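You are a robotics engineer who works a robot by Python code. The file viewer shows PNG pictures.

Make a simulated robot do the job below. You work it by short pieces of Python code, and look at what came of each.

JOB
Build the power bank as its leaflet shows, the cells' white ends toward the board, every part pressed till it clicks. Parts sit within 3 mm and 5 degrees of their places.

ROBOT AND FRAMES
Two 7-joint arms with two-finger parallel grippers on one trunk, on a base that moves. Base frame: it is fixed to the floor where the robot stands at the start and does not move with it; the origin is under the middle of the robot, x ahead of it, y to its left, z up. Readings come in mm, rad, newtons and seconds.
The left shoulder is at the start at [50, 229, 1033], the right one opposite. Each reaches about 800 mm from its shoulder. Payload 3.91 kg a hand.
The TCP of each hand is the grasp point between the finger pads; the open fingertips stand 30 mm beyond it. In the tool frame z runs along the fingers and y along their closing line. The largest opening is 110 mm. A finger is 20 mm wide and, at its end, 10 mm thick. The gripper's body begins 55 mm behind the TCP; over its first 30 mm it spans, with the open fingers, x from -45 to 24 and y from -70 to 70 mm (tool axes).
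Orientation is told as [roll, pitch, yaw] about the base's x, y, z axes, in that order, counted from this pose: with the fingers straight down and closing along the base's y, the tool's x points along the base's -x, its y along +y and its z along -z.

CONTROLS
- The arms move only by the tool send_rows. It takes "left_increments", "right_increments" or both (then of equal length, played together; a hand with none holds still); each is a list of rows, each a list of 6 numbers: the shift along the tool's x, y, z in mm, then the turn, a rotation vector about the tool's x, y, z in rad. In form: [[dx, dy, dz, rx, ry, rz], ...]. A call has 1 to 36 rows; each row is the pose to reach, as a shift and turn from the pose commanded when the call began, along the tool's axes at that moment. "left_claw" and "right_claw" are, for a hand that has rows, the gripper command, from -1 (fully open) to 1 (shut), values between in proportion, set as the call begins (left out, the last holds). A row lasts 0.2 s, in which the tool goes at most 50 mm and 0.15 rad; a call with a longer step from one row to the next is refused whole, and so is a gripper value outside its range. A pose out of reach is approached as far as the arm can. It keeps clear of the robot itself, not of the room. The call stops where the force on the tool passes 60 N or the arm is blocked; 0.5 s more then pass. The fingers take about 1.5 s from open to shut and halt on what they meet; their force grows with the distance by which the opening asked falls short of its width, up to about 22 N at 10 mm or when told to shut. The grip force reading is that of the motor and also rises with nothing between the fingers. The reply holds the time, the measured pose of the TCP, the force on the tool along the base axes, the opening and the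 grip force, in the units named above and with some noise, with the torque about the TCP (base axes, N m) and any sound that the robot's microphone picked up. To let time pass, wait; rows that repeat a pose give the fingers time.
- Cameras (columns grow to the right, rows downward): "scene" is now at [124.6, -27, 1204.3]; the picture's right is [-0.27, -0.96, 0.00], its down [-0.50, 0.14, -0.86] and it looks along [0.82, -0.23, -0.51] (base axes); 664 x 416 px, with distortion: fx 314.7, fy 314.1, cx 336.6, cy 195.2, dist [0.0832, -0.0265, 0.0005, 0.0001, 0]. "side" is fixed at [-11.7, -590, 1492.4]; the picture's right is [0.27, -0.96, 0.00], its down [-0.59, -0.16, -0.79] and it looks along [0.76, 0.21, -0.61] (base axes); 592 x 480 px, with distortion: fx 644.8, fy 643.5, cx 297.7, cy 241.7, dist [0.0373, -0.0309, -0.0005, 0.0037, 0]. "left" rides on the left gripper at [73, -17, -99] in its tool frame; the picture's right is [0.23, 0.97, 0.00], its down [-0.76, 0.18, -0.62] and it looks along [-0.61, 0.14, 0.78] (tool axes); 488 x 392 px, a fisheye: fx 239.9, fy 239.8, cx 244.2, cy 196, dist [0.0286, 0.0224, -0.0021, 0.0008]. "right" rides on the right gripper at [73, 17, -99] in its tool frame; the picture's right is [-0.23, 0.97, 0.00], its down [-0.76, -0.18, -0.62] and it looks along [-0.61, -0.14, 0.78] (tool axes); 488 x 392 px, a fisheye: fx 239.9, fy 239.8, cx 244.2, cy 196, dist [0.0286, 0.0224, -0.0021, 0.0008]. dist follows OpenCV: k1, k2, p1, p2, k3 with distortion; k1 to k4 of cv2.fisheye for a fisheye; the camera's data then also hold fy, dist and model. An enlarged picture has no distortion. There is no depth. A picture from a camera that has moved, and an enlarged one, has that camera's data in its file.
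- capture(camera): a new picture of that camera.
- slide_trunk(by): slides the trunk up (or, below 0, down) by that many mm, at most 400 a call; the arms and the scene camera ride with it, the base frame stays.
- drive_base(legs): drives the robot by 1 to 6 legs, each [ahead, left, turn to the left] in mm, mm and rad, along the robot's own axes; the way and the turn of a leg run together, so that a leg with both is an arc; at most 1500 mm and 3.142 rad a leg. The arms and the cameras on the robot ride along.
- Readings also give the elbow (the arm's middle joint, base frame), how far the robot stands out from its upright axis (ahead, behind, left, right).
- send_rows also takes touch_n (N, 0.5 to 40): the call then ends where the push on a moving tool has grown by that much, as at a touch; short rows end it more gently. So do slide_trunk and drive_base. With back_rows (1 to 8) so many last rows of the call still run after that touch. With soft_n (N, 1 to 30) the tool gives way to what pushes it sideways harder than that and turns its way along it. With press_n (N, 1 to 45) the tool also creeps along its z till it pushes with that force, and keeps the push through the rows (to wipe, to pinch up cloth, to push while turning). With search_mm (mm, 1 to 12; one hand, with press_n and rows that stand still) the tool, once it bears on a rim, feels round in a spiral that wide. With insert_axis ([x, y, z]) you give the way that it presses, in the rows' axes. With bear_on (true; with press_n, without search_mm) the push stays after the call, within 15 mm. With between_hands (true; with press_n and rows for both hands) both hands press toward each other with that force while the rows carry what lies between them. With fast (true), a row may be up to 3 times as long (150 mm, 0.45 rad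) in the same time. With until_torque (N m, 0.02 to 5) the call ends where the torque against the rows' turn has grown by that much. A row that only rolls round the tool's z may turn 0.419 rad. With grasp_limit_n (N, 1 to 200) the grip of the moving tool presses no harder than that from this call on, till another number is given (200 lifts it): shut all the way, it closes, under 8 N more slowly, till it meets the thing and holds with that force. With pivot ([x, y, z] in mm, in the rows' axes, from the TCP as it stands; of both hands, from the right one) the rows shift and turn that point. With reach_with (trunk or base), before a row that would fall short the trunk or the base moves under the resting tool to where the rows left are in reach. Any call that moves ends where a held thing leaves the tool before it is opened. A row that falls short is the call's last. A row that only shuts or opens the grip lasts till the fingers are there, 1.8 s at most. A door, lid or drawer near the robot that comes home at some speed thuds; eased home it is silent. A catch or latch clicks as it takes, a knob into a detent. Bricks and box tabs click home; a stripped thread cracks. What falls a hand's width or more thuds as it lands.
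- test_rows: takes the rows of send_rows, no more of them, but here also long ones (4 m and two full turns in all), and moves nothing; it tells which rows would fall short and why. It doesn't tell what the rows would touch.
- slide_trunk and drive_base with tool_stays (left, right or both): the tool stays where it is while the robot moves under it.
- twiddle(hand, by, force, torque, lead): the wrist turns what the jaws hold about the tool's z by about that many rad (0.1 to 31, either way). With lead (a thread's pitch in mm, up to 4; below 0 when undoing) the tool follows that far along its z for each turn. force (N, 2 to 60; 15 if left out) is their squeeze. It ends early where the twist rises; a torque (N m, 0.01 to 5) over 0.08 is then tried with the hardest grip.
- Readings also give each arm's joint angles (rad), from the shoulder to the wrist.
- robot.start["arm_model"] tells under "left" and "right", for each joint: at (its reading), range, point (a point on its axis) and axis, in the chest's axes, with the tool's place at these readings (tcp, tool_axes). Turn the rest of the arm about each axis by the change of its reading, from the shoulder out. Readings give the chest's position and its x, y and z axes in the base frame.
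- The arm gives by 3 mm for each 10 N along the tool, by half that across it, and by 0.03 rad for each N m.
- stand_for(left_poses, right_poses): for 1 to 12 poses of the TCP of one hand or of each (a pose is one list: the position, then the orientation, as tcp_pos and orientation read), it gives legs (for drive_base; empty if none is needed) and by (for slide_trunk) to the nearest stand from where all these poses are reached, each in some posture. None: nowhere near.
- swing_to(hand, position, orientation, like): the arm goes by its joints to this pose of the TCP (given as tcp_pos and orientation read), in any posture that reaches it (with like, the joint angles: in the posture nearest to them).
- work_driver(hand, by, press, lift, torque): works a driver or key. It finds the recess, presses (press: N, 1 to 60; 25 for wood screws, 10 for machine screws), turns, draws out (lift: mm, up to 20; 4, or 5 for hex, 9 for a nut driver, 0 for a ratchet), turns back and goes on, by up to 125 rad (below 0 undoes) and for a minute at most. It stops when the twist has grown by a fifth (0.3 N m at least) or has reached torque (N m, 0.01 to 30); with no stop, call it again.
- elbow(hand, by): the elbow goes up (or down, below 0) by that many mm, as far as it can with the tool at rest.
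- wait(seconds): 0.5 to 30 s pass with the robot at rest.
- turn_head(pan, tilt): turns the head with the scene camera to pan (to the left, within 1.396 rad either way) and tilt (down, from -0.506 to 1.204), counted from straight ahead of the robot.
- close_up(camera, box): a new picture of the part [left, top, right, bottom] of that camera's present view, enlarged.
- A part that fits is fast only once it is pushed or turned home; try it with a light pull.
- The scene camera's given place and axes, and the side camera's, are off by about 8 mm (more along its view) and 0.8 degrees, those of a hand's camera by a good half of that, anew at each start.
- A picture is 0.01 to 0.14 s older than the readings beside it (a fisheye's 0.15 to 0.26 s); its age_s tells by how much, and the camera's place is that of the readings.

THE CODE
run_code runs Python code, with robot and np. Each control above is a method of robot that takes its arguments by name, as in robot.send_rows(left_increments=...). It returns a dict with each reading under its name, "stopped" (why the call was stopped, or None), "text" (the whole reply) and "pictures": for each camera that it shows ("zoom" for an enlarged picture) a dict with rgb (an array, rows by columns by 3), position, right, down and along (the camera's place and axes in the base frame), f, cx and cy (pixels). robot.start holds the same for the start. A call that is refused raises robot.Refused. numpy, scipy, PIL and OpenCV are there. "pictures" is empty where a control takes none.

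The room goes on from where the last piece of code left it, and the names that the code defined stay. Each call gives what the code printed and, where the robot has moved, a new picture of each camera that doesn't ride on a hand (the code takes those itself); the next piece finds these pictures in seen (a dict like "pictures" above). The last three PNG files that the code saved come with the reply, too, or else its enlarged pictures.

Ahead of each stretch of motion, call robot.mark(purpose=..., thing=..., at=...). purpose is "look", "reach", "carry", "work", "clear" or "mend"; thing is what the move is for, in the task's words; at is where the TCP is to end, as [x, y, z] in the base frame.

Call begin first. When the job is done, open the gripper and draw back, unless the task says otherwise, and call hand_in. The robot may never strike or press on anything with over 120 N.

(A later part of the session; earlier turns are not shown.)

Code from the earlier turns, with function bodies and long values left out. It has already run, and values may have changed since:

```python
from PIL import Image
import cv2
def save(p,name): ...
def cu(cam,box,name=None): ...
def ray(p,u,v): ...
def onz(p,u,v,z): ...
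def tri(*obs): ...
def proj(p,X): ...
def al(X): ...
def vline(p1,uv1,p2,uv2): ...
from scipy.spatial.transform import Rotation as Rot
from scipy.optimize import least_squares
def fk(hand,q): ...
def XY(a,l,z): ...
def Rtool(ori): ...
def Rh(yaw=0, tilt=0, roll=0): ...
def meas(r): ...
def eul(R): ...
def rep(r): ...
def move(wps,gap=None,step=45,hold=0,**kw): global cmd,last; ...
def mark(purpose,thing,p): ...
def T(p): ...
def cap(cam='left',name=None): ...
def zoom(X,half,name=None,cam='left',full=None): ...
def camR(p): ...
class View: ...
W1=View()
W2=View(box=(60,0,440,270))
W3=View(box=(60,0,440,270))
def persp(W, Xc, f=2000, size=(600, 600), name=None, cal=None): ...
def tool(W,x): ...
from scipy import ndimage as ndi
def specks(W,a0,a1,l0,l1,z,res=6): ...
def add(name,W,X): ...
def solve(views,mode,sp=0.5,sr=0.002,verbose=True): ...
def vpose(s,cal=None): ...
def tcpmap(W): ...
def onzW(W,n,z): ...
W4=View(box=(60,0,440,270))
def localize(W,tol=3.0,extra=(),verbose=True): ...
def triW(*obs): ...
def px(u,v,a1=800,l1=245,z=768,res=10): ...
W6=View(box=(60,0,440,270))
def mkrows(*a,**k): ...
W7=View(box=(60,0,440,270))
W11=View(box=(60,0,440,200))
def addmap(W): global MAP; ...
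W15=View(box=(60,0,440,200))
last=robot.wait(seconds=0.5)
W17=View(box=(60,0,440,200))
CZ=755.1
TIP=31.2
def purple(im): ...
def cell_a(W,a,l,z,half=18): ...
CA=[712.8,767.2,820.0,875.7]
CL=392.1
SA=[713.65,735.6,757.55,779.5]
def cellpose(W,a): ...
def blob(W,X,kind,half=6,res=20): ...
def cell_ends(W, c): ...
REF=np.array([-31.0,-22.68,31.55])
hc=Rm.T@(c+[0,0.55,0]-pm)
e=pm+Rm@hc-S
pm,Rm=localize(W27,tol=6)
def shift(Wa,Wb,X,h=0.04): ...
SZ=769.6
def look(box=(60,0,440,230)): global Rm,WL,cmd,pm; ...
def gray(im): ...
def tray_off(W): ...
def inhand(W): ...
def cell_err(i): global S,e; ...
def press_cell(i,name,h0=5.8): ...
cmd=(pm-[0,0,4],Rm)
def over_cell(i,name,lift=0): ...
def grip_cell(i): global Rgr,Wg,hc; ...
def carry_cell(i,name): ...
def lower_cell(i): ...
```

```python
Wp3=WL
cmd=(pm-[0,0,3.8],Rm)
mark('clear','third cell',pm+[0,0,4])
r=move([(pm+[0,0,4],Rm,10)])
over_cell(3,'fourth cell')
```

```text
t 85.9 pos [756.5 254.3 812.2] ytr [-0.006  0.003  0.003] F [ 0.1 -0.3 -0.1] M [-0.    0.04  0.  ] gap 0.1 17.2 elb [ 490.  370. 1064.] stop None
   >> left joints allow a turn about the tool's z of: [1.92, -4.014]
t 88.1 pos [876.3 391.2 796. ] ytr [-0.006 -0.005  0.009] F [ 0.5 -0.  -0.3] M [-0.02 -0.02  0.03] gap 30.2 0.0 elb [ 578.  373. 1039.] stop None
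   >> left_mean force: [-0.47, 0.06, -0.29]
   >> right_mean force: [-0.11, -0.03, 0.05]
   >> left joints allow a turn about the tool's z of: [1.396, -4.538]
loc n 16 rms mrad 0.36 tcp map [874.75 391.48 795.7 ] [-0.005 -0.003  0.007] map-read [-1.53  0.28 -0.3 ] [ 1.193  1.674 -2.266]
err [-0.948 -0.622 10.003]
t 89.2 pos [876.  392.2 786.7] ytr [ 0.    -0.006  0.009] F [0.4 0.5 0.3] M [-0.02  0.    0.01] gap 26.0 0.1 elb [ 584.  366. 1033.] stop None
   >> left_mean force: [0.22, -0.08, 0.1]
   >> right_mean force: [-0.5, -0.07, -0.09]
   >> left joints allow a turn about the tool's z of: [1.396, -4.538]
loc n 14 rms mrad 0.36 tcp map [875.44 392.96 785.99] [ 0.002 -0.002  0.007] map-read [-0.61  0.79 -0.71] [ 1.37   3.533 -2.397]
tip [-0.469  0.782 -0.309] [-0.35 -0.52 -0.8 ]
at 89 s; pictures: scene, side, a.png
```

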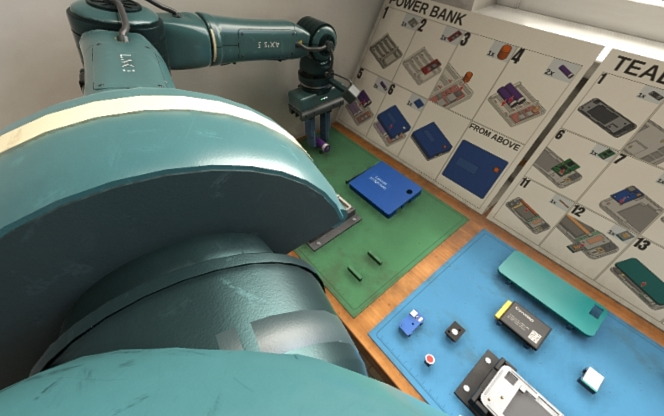

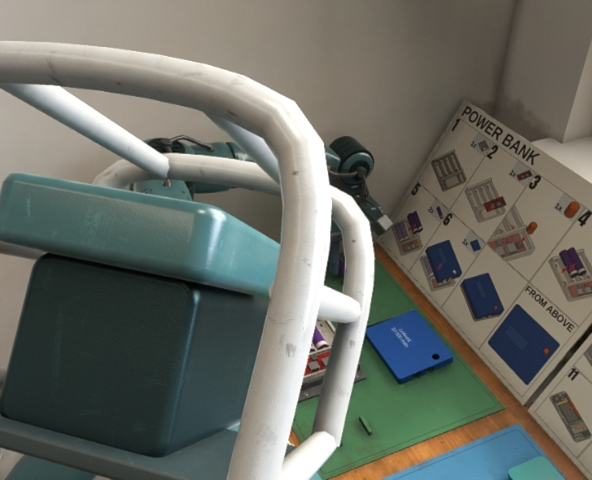

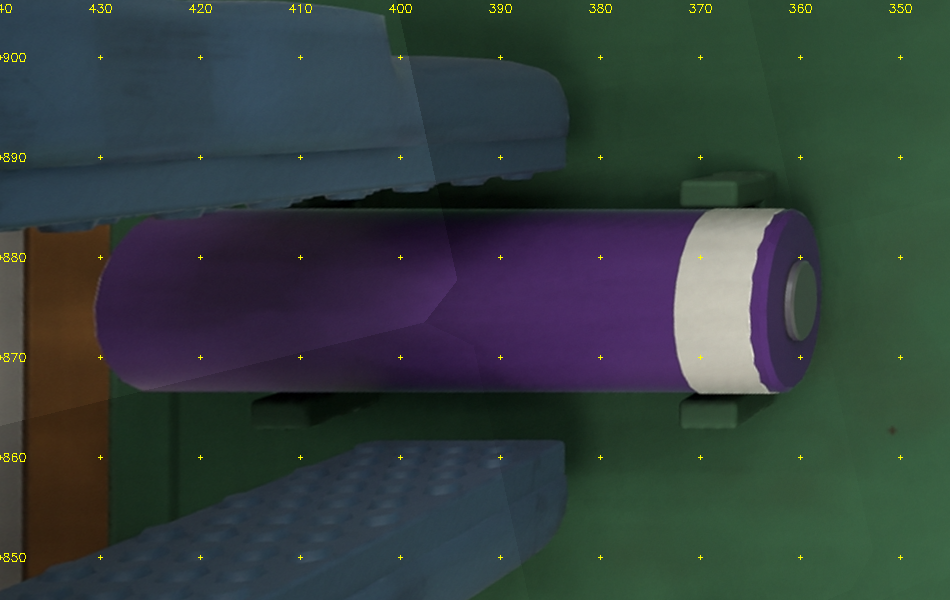

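```python
i=3
move([(pm-[0,0,1.0],Rm)],gap=0,grasp_limit_n=18,hold=1)
Wg=look();ca=cellpose(Wg,CA[i]);d=cell_ends(Wg,[ca,CL,CZ])-REF
dl,dz=np.linalg.lstsq(np.array([[1,.3],[1,.43],[1,.87]]),d,rcond=None)[0]
print('tip',pm+Rm@[0,0,TIP]-[ca,CL,CZ],d,dl,dz)
assert 16.8<last['left_finger_gap']<18.2 and np.ptp(d)<0.7
hc=Rm.T@(np.array([ca,CL+dl,CZ+dz])-pm);Rgr=Rm.copy()
carry_cell(3,'fourth cell')
```

```text
t 90.2 pos [876.7 392.4 785.6] ytr [ 0.    -0.006  0.007] F [1.1 0.7 2.7] M [-0.01 -0.    0.01] gap 16.9 18.2 elb [ 584.  366. 1033.] stop None
   >> left joints allow a turn about the tool's z of: [1.396, -4.538]
loc n 14 rms mrad 0.91 tcp map [875.43 392.9  785.4 ] [ 0.002 -0.003  0.005] map-read [-1.31  0.52 -0.2 ] [ 1.353  3.322 -2.152]
tip [-0.1    0.721 -0.897] [-0.35 -0.52 -0.8 ] -0.15641763167726688 -0.7504669406051323
t 92.7 pos [786.3 254.2 813.9] ytr [-0.002 -0.007  0.246] F [ 0.3 -0.1 -0.5] M [ 0.01 -0.02  0.01] gap 16.9 17.7 elb [ 559.  375. 1045.] stop None
   >> left_mean force: [0.28, -0.19, -0.71]
   >> right_mean force: [-0.24, -0.04, -0.03]
   >> left joints allow a turn about the tool's z of: [1.745, -4.014]
loc n 16 rms mrad 0.15 tcp map [788.06 256.28 814.33] [ 0.001 -0.004  0.245] map-read [1.81 2.09 0.43] [ 2.454  3.342 -0.993]
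tray [-0.17 -0.36  0.  ] 0.64 err [ 1.292 -1.5   14.587] axis [ 0.001  1.    -0.001] inhand (array([0.086, 0.   ]), 1.0)
at 93 s; pictures: scene, side, a.png
```

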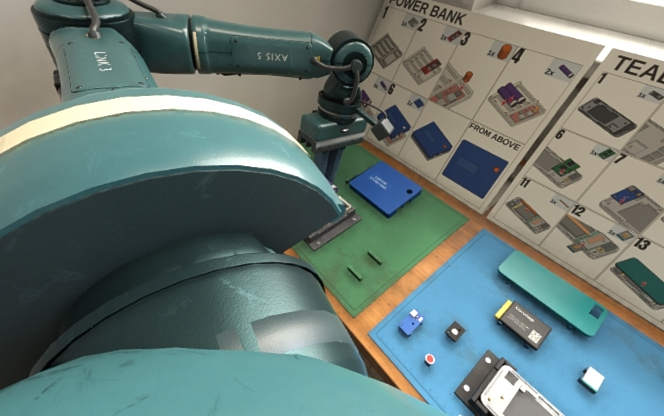

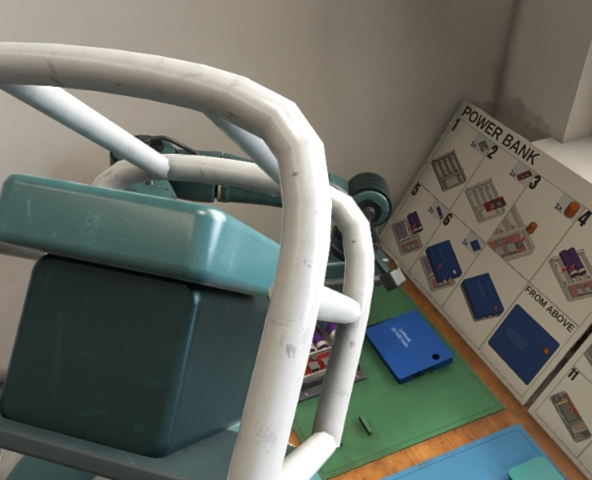

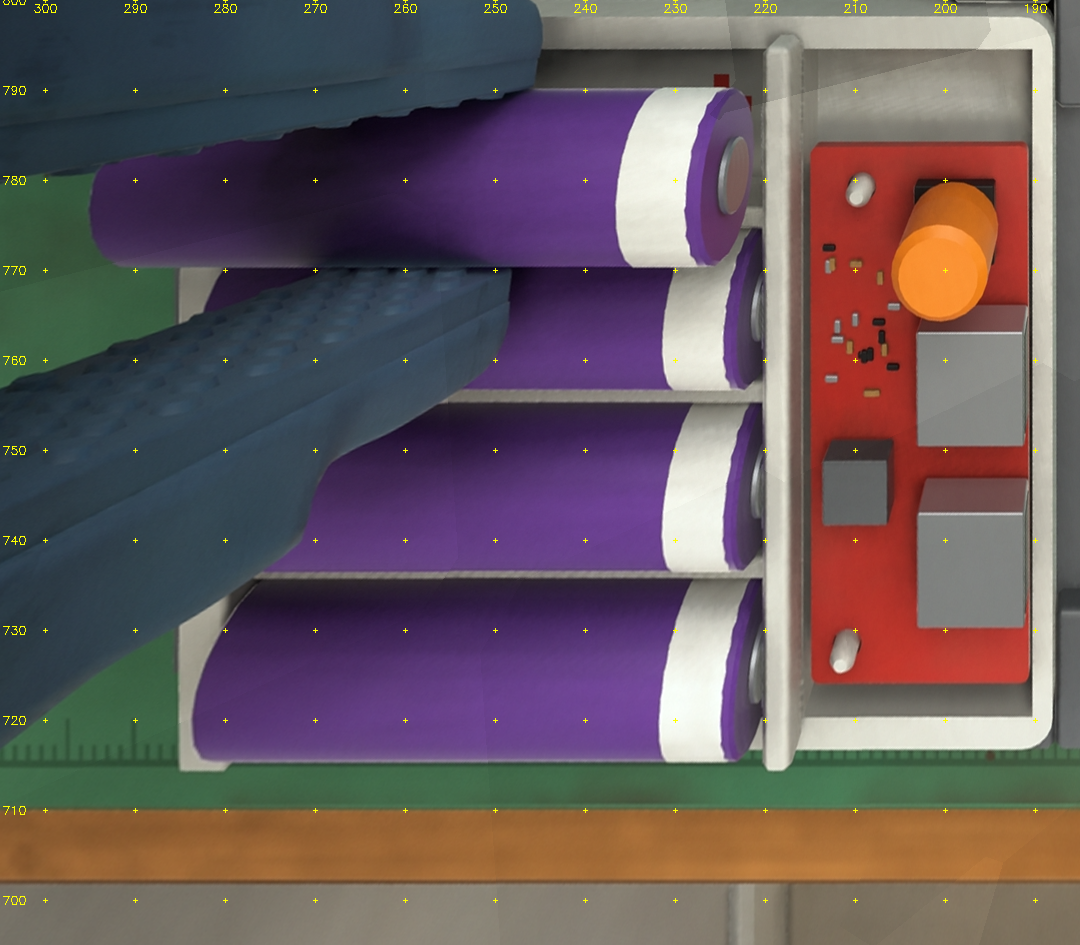

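```python
r=move([(pm+[-0.6,1.2,-1.5],Rm,2.2)],hold=3)
cell_err(3)
if abs(e[1])<1.2 and abs(e[0])<1.3:
    r=move([(pm+[-(e[0]-0.2)*0.6,-e[1]*0.8,-0.6],Rm,2),(pm+[-(e[0]-0.2)*0.6,-e[1]*0.8,-e[2]+5.0],Rm,1.8)],hold=2,touch_n=3.5)
    cell_err(3)
```

```text
t 93.6 pos [784.7 255.5 812.8] ytr [-0.002 -0.007  0.246] F [ 0.6  0.1 -0.7] M [-0.    0.03  0.  ] gap 16.9 17.5 elb [ 559.  372. 1045.] stop None
   >> left_mean force: [0.07, 0.31, -0.34]
   >> right_mean force: [0.08, -0.09, 0.16]
   >> left joints allow a turn about the tool's z of: [1.745, -4.014]
loc n 15 rms mrad 0.16 tcp map [787.37 257.98 813.07] [ 0.001 -0.004  0.244] map-read [2.67 2.53 0.27] [ 3.026  2.92  -1.689]
tray [-0.17 -0.36  0.  ] 0.67 err [ 0.623  0.184 13.32 ] axis [ 0.001  1.    -0.002] inhand (array([0.086, 0.   ]), 1.0)
t 95.7 pos [785.  255.5 804.6] ytr [-0.002 -0.007  0.246] F [0.5 0.4 0.7] M [ 0.   -0.01  0.01] gap 16.9 18.3 elb [ 561.  375. 1042.] stop stopped in row 8 (left hand): the force on the tool changed by as much as was asked; the commanded pose now lies on the row's line, as far along as the tool got
   >> left_mean force: [-0.09, -0.17, 2.74]
   >> right_mean force: [0.27, 0.77, -0.11]
   >> left joints allow a turn about the tool's z of: [1.745, -4.014]
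   >> stopped in row 8 (left hand): the force on the tool changed by as much as was asked; the commanded pose now lies on the row's line, as far along as the tool got
loc n 16 rms mrad 0.27 tcp map [787.07 258.16 804.97] [ 0.001 -0.004  0.245] map-read [2.09 2.68 0.37] [ 2.833  2.715 -1.087]
tray [-0.07 -0.16  0.  ] 0.64 err [0.204 0.15  5.223] axis [ 0.001  1.    -0.002] inhand (array([0.086, 0.   ]), 1.0)
at 96 s; pictures: scene, side, a.png
```

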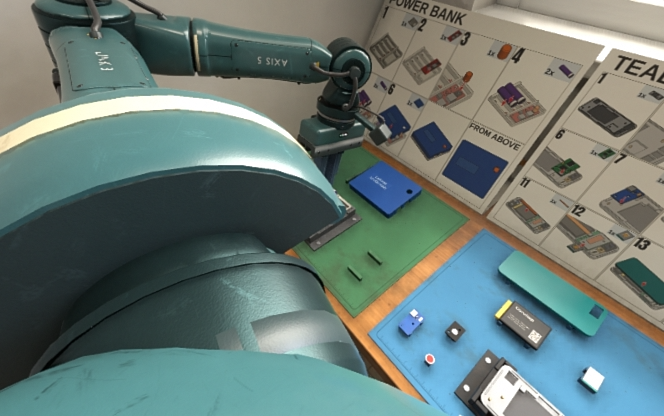

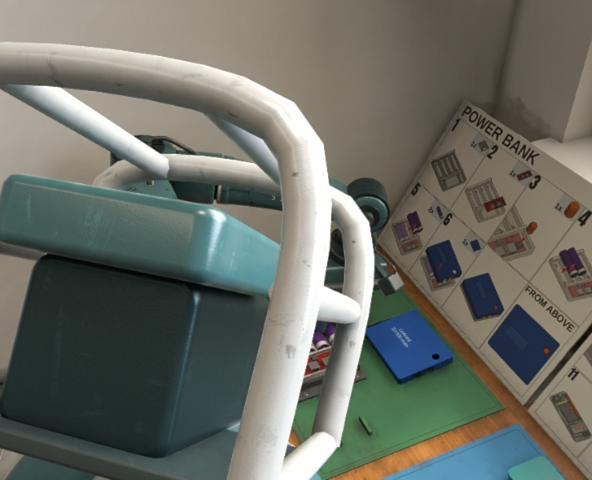

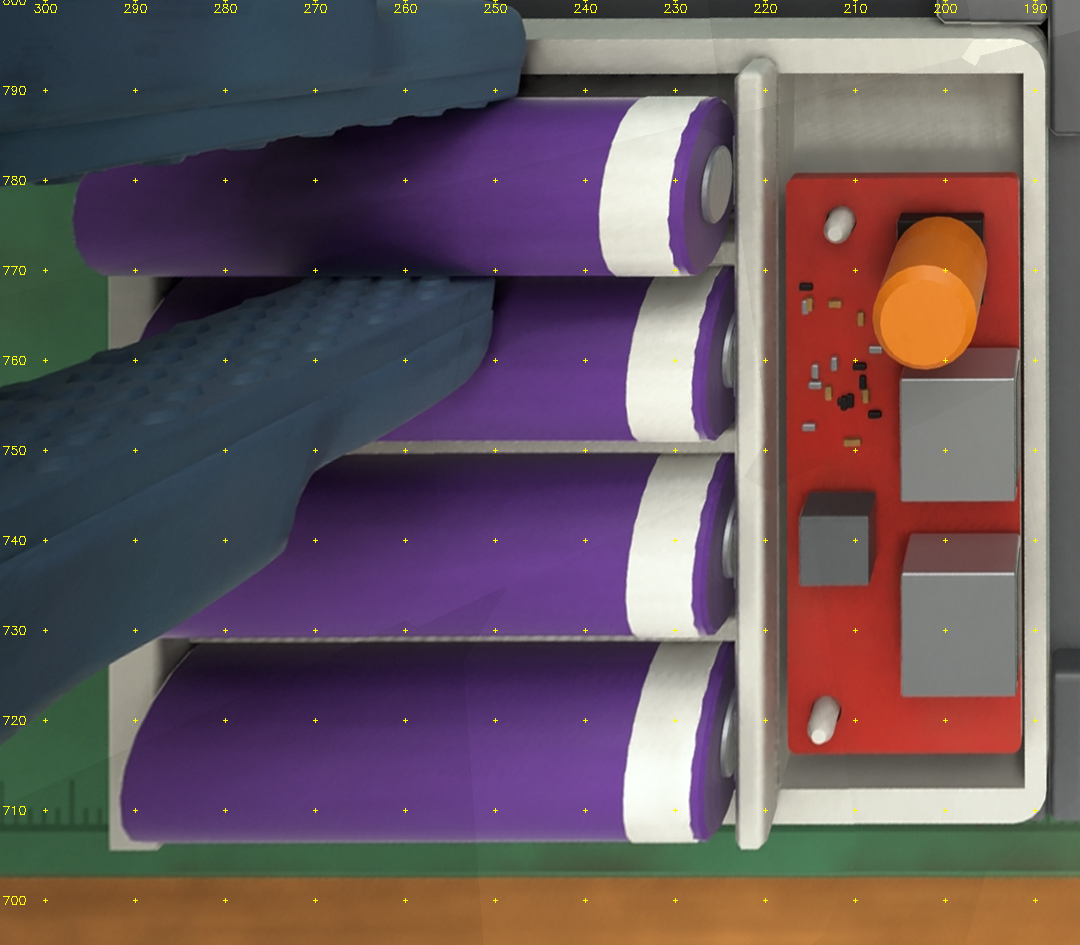

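```python
Wr4=WL
r=move([cmd],gap=24)
press_cell(3,'fourth cell')
Wp4=WL
Image.fromarray(np.vstack([np.hstack([W.ortho(825,950,130,275,756,5.5) for W in ws]) for ws in ((W1,W2),(W6,Wp4))])).save('b.png')
```

```text
t 96.3 pos [785.  255.5 804.6] ytr [-0.002 -0.007  0.246] F [-0.2  0.3 -0.1] M [ 0.01  0.   -0.01] gap 24.2 0.0 elb [ 561.  375. 1042.] stop None
   >> left_mean force: [0.08, 0.25, 0.07]
   >> right_mean force: [-0.33, 0.21, 0.2]
   >> left joints allow a turn about the tool's z of: [1.745, -4.014]
t 97.6 pos [778.3 254.7 819.9] ytr [-0.003 -0.001  0.003] F [-0.  -0.2  0.4] M [0.01 0.01 0.02] gap 24.2 0.0 elb [ 506.  374. 1060.] stop None
   >> left joints allow a turn about the tool's z of: [1.92, -4.014]
t 98.5 pos [778.4 254.7 819.9] ytr [-0.003 -0.001  0.003] F [-0.4 -0.7  0.7] M [ 0.03  0.   -0.01] gap 0.6 0.0 elb [ 506.  374. 1060.] stop None
   >> left_mean force: [0.28, 0.07, 0.1]
   >> right_mean force: [-0.11, 0.05, 0.02]
   >> left joints allow a turn about the tool's z of: [1.92, -4.014]
t 101.1 pos [777.6 254.5 809.3] ytr [-0.002 -0.    -0.001] F [-1.3  1.4 13. ] M [-0.04  0.05 -0.03] gap 0.5 0.1 elb [ 510.  375. 1059.] stop None
   >> left joints allow a turn about the tool's z of: [1.92, -4.014]
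   >> heard: snap
loc n 19 rms mrad 0.17 tcp map [778.68 256.93 808.62] [ 0.002  0.    -0.004] map-read [ 1.06  2.42 -0.68] [ 3.399  0.459 -3.005]
tip [-0.628 -0.044 -1.129] (array([ 0.03, -0.16,  0.  ]), 0.74) [ 3.5  -0.37  8.45]
at 101 s; pictures: scene, side, a.png, b.png
```

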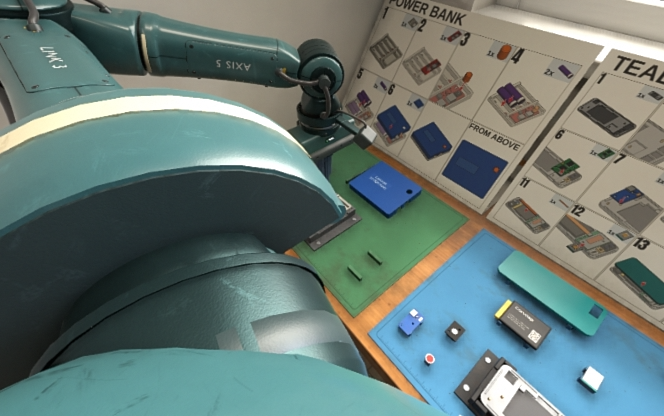

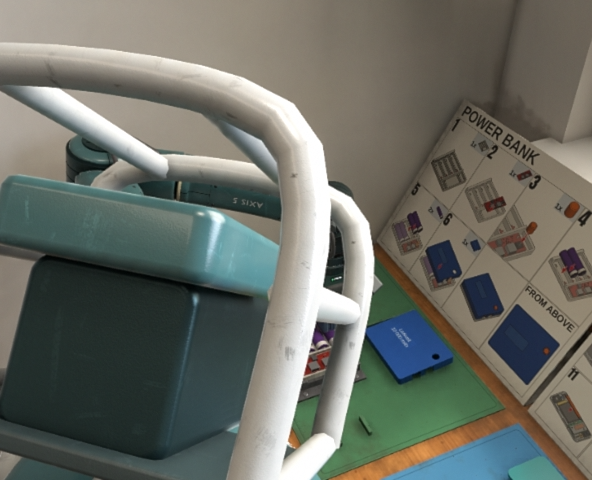

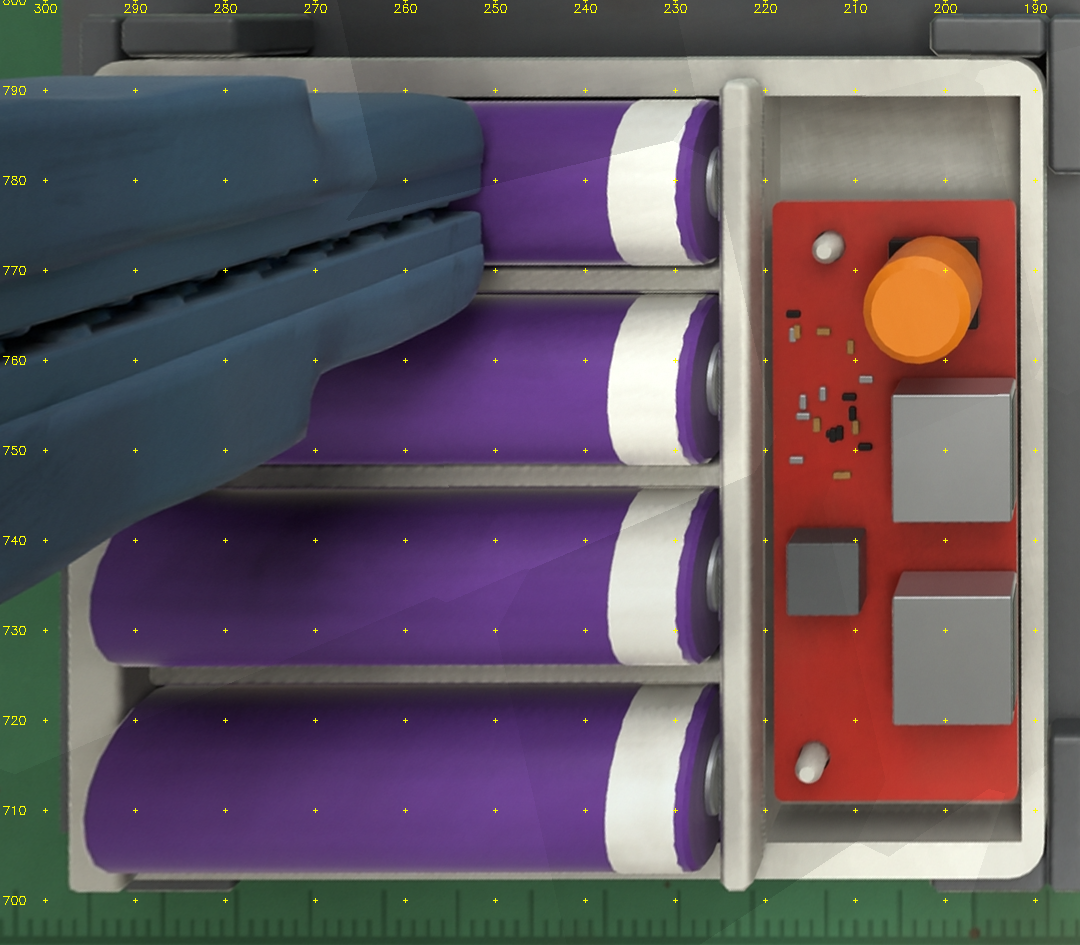

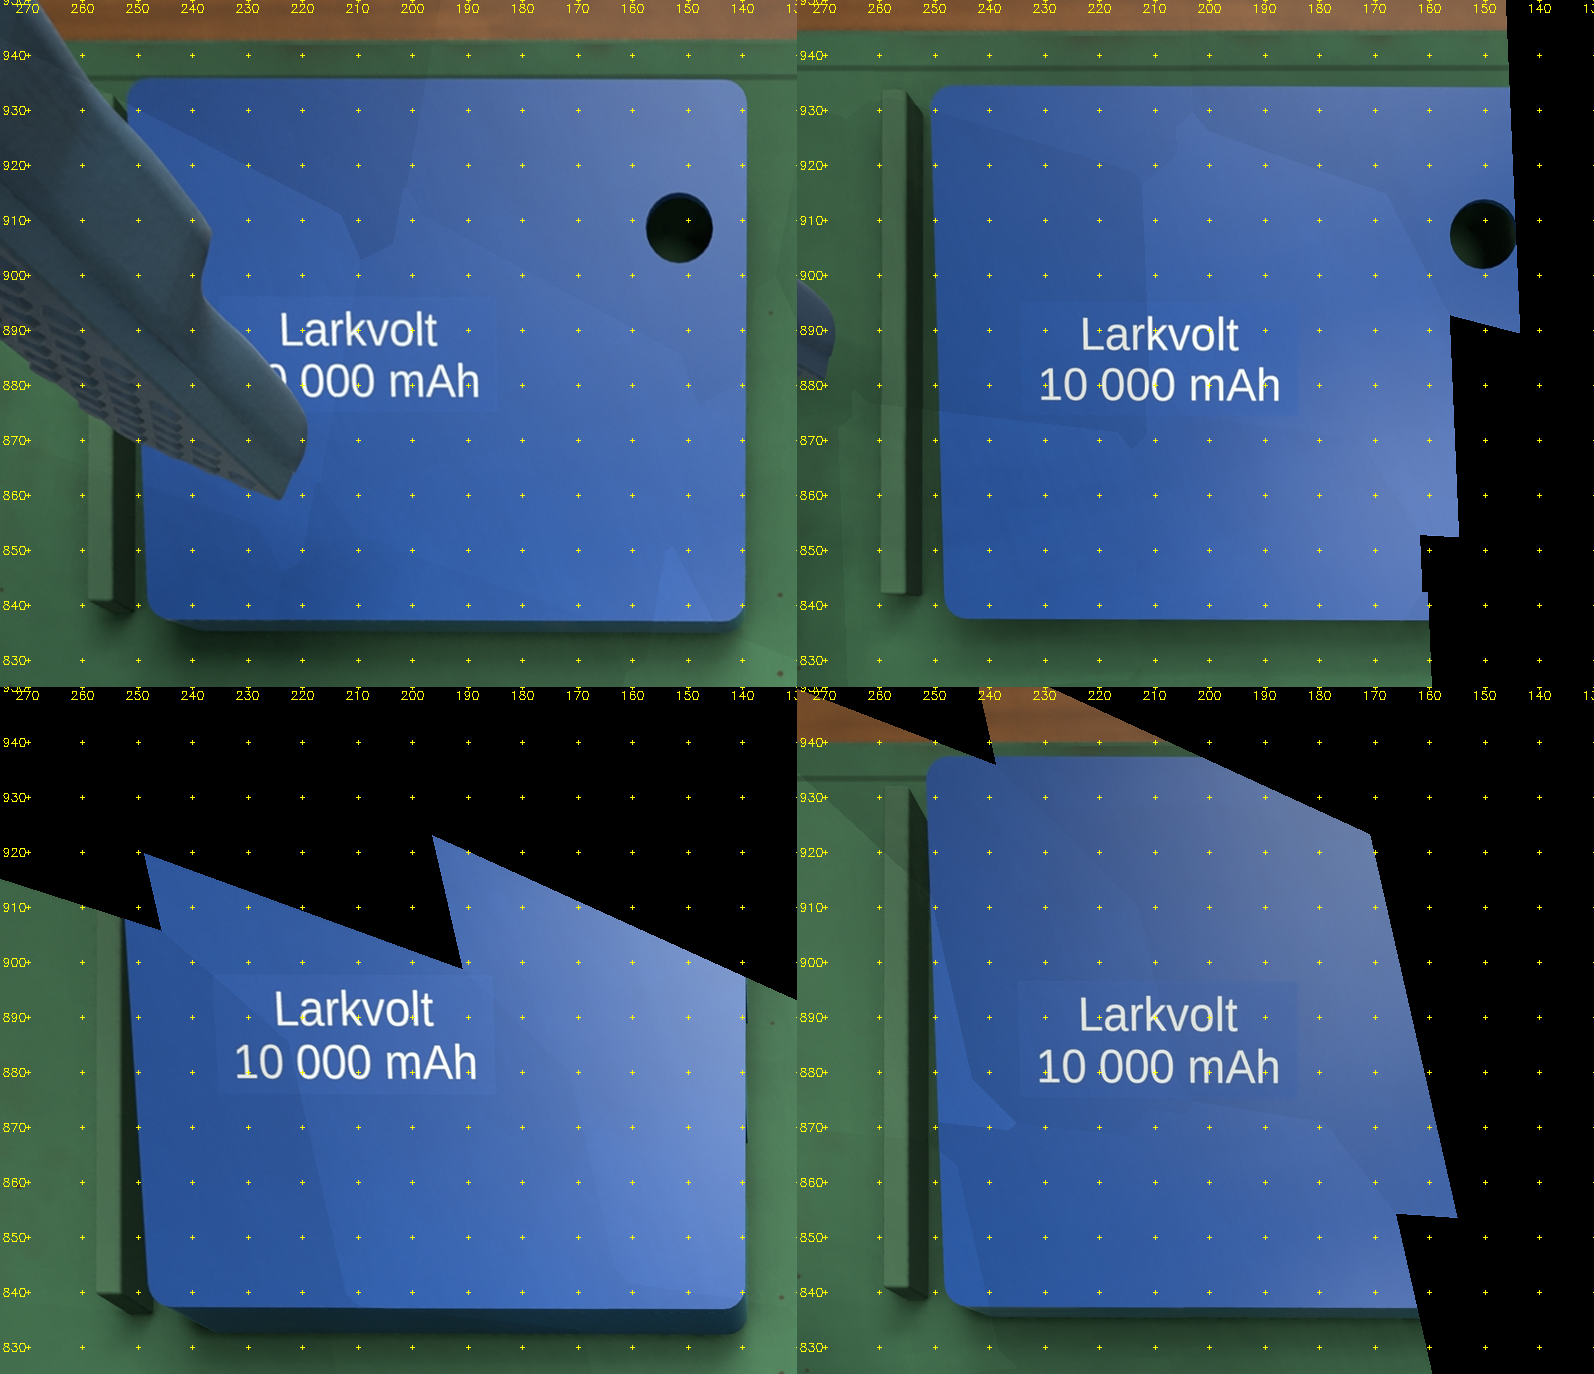

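```python
def plane_img(W,O,R,x0,x1,y0,y1,z=0,res=6,grid=False):
    Y=y1-np.arange(int((y1-y0)*res))/res;Xx=x1-np.arange(int((x1-x0)*res))/res
    P_=np.stack(np.broadcast_arrays(Xx[:,None],Y[None,:],float(z)),-1)@R.T+O
    im=W.sample(W.norm(P_))
    if grid:
        for a in range(int(np.ceil(x0/10))*10,int(x1)+1,10):
            cv2.putText(im,str(a),(2,int((x1-a)*res)+4),0,0.4,(255,255,0),1)
            for l in range(int(np.ceil(y0/10))*10,int(y1)+1,10):
                cv2.drawMarker(im,(int(round((y1-l)*res)),int(round((x1-a)*res))),(255,255,0),0,5,1)
                if a==0: cv2.putText(im,str(l),(int((y1-l)*res)-8,12),0,0.4,(255,255,0),1)
    return im
def blue_edge(W,P0,d,half=5):
    t=np.arange(-half,half,0.05);P_=P0+t[:,None]*d
    im=W.sample(W.norm(P_[None]))[0].astype(float)
    if (im.sum(1)==0).any(): return None
    s=ndi.gaussian_filter1d(im[:,2]-im[:,1],2)
    if s[:15].mean()<25 or s[-15:].mean()>5: return None
    th=(s[:15].mean()+s[-15:].mean())/2;k=np.argmax(s<th)
    return W.norm(P_[k])
def lid_obs(views,O,R,hw,hl,half=5):
    ob=[]
    for W in views:
        for ax,sg in ((0,1),(0,-1),(1,1),(1,-1)):
            for t in np.linspace(-0.85,0.85,12):
                p=np.zeros(3);p[ax]=sg*(hw,hl)[ax];p[1-ax]=t*(hw,hl)[1-ax];d=np.zeros(3);d[ax]=sg
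                # only true silhouette edges of the top face
                if (W.pose()[0]-(O+R@p))@(R@d)>-2: continue
                n=blue_edge(W,O+R@p,R@d,half)
                if n is not None: ob.append((W,ax,sg,n))
    return ob
def lid_fit(views,x0,free=8):
    x=np.array(x0,float)
    for half in (6,3):
        ob=lid_obs(views,x[:3],Rot.from_rotvec(x[3:6]).as_matrix(),x[6],x[7],half)
        def res(y):
            y=np.r_[y,x[free:]];R=Rot.from_rotvec(y[3:6]).as_matrix();out=[]
            for W,ax,sg,n in ob:
                o,d=W.rayn(n);o=R.T@(o-y[:3]);d=R.T@d;p=o-d*o[2]/d[2];out.append(p[ax]-sg*y[6+ax])
            return np.array(out)
        s=least_squares(res,x[:free],loss='soft_l1',f_scale=0.1);x[:free]=s.x
    print('n',len(ob),[sum(1 for o in ob if o[1:3]==k) for k in ((0,1),(0,-1),(1,1),(1,-1))],'med',np.median(abs(s.fun)).round(3),x)
    return x
LX=lid_fit([W1,W2,W3,W4,W6,W7,W11,W15,W17,Wp4,Wr4],[884,193.5,759,0,-0.07,0,46.5,54.3])
RL=Rot.from_rotvec(LX[3:6]).as_matrix()
Image.fromarray(np.vstack([np.hstack([plane_img(W,LX[:3],RL,-60,60,-70,70,0,5.5,True) for W in ws]) for ws in ((W1,W2),(W17,Wr4))])).save('b.png')
persp(W17,LX[:3]+[-46,0,-7],f=1300,size=(900,1100),name='a.png');
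```

```text
n 186 [44, 27, 115, 0] med 0.049 [ 880.914 -257.044  763.164   -0.007   -0.096   -0.005   46.381  505.242]
at 101 s; pictures: b.png, a.png
```

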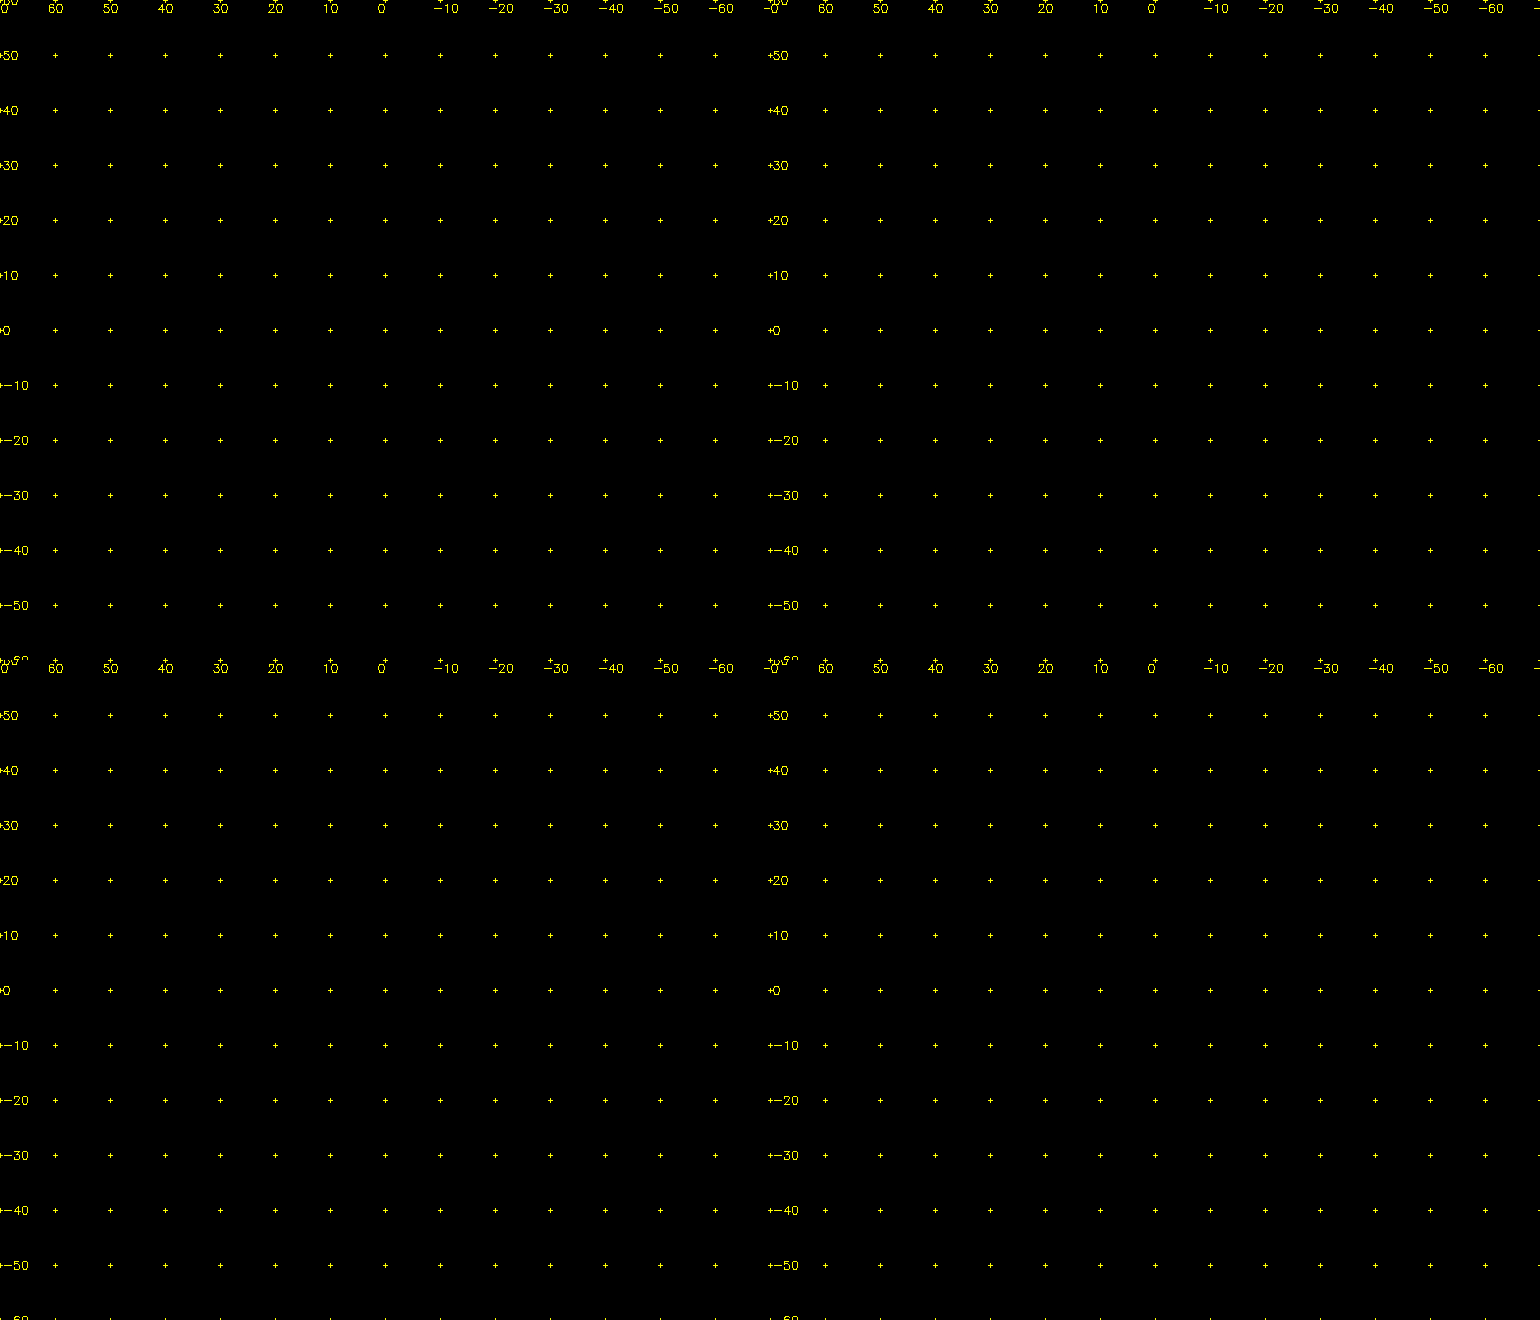

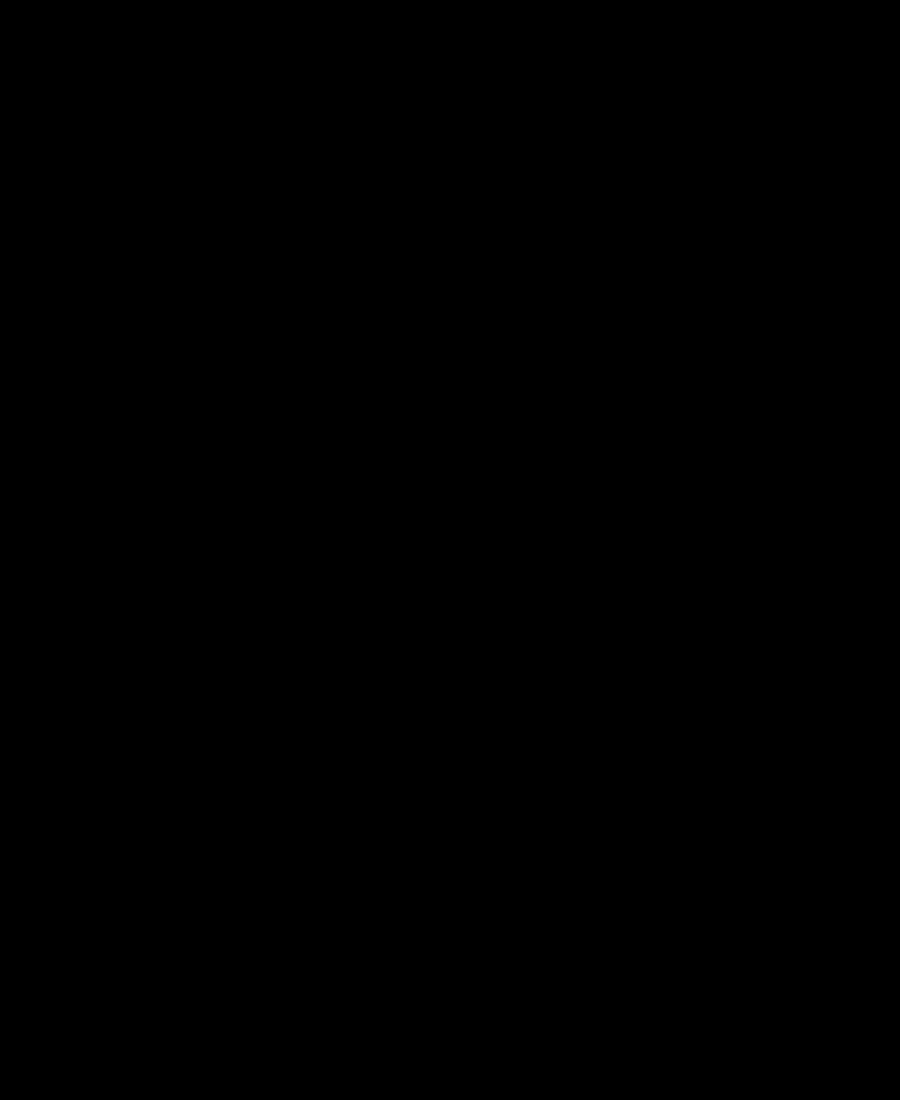

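```python
LX=lid_fit([W1,W2,W3,W4,W6,W7,W11,W15,W17,Wp4,Wr4],[883.3,193.7,760,0,-0.09,0,46.5,54.3],free=7)
RL=Rot.from_rotvec(LX[3:6]).as_matrix()
Image.fromarray(np.vstack([np.hstack([plane_img(W,LX[:3],RL,-60,60,-70,70,0,5.5,True) for W in ws]) for ws in ((W1,W2),(W17,Wr4))])).save('b.png')
persp(W17,LX[:3]+[-46,0,-7],f=1300,size=(900,1100),name='a.png');
Image.fromarray(np.hstack([W.ortho(775,800,275,305,766.3,20) for W in (W3,W4)])).save('c.png')
```

```text
n 185 [43, 27, 115, 0] med 0.048 [883.478 193.885 760.288  -0.007  -0.096  -0.005  46.379  54.3  ]
at 101 s; pictures: b.png, a.png, c.png
```

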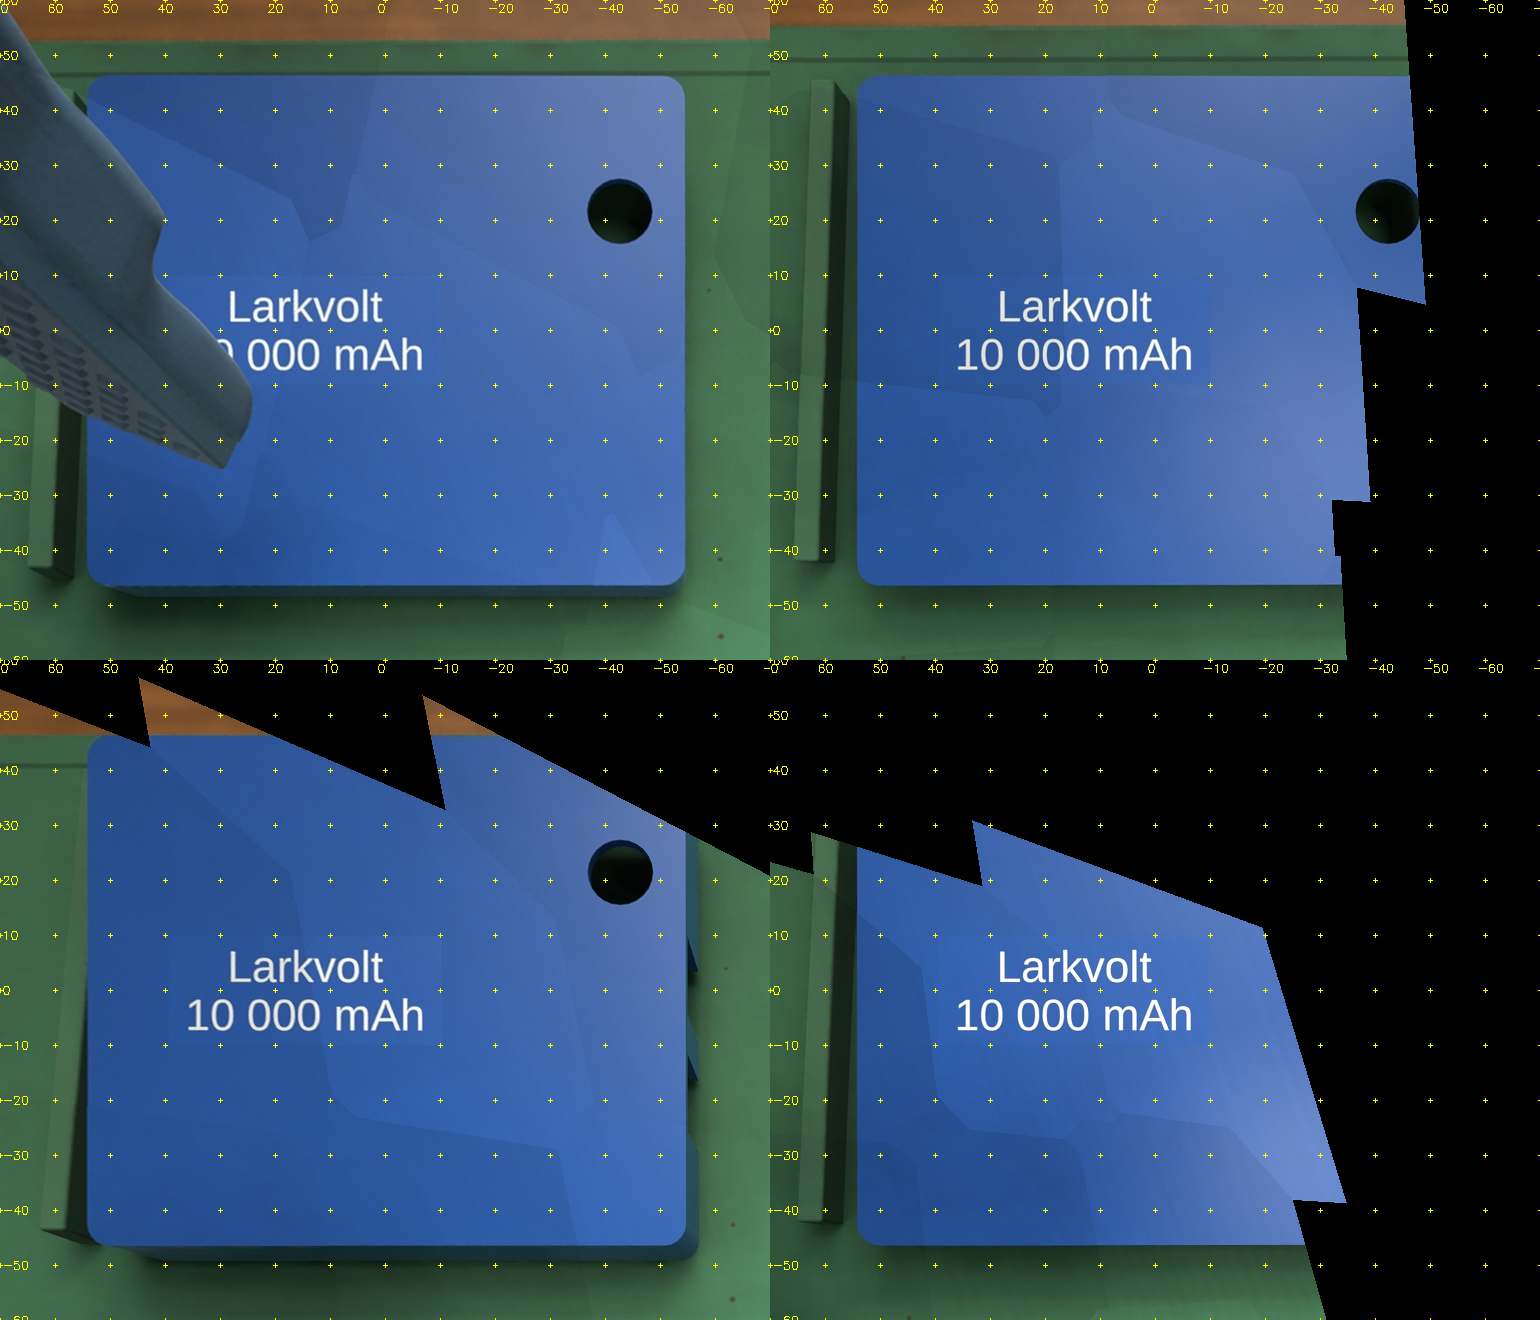

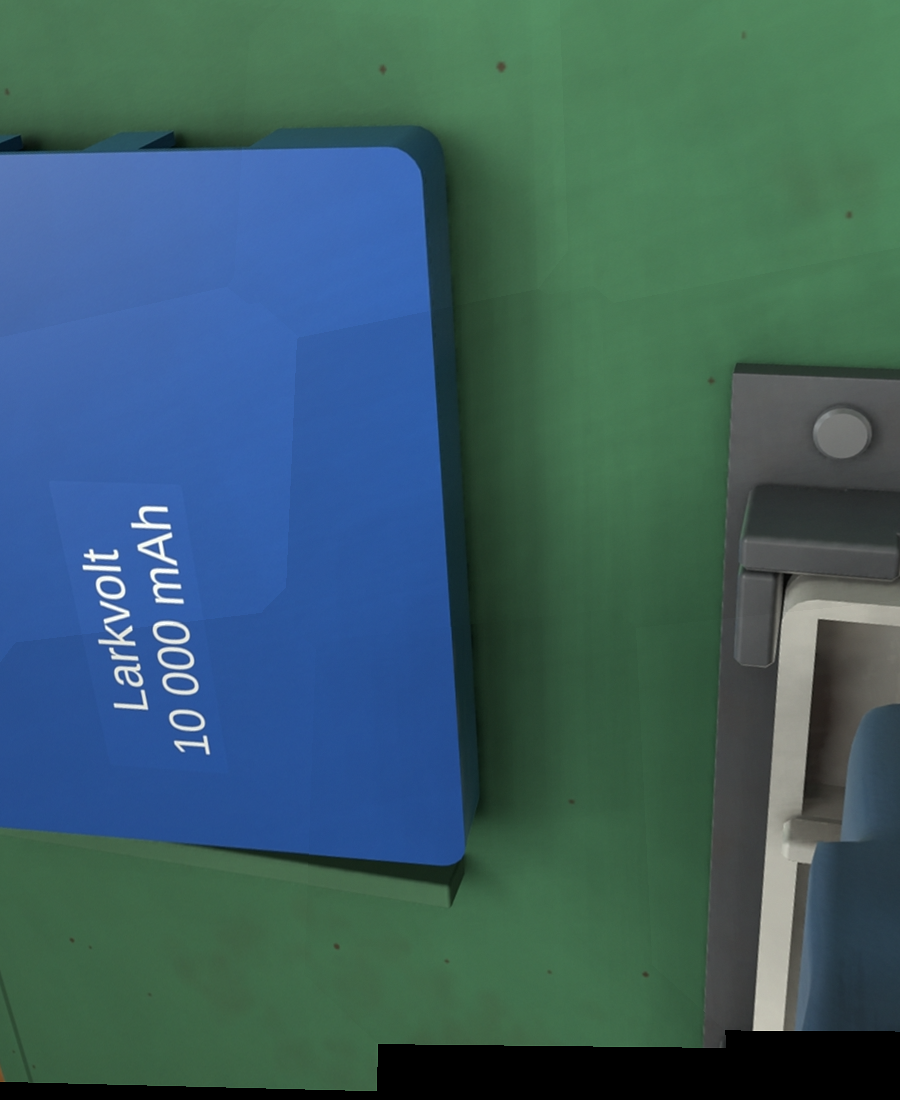

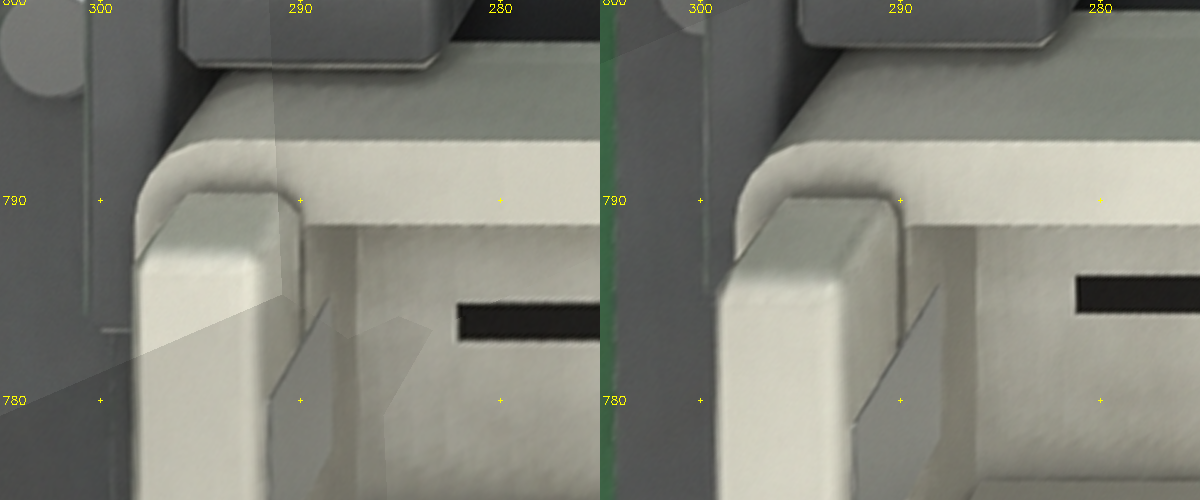

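```python
LO=LX[:3]+RL@[0,-0.1,0];Rl=RL@Rh()
pl=LO+RL@[0,0,-9.5+TIP];nL=RL[:,2]
cmd=(pm-[0,0,4],Rm)
mark('clear','fourth cell',pm+[0,0,4])
r=move([(pm+[0,0,4],Rm,10)])
mark('reach','lid',pl)
r=move([(pm+[8,-4,18],Rm,17),(pl+nL*36+[-14,10,0],Rl,20),(pl+nL*28+[-2,1,0],Rl,17),(pl+nL*20,Rl,9)],gap=110,hold=3)
W=look((40,0,440,270));print(RL.T@(pm-pl),Rot.from_matrix(Rm@Rl.T).as_rotvec())
Image.fromarray(plane_img(W,LO,RL,-70,70,-70,80,0,7,True)).save('a.png')
W.ortho(695,800,185,305,768.7,9,name='b.png');WL1=W
```

```text
t 101.7 pos [778.5 253.8 811.8] ytr [-0.003 -0.002  0.002] F [-0.  -0.5  0. ] M [ 0.01  0.03 -0.02] gap 0.6 0.1 elb [ 510.  375. 1059.] stop None
   >> left joints allow a turn about the tool's z of: [1.92, -4.014]
t 104.2 pos [879.3 191.1 800.7] ytr [-0.01  -0.015 -0.09 ] F [ 0.1 -0.2  0.3] M [ 0.    0.   -0.01] gap 109.9 0.1 elb [ 615.  362. 1027.] stop None
   >> left_mean force: [0.49, 0.06, 0.01]
   >> right_mean force: [-0.33, 0.22, 0.05]
   >> left joints allow a turn about the tool's z of: [2.094, -3.84]
loc n 18 rms mrad 0.22 tcp map [878.97 194.11 801.18] [-0.007 -0.011 -0.094] map-read [-0.36  2.99  0.48] [ 3.065  4.118 -3.741]
[-0.567  0.027 19.44 ] [-0.004  0.002 -0.001]
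at 104 s; pictures: scene, side, a.png, b.png
```

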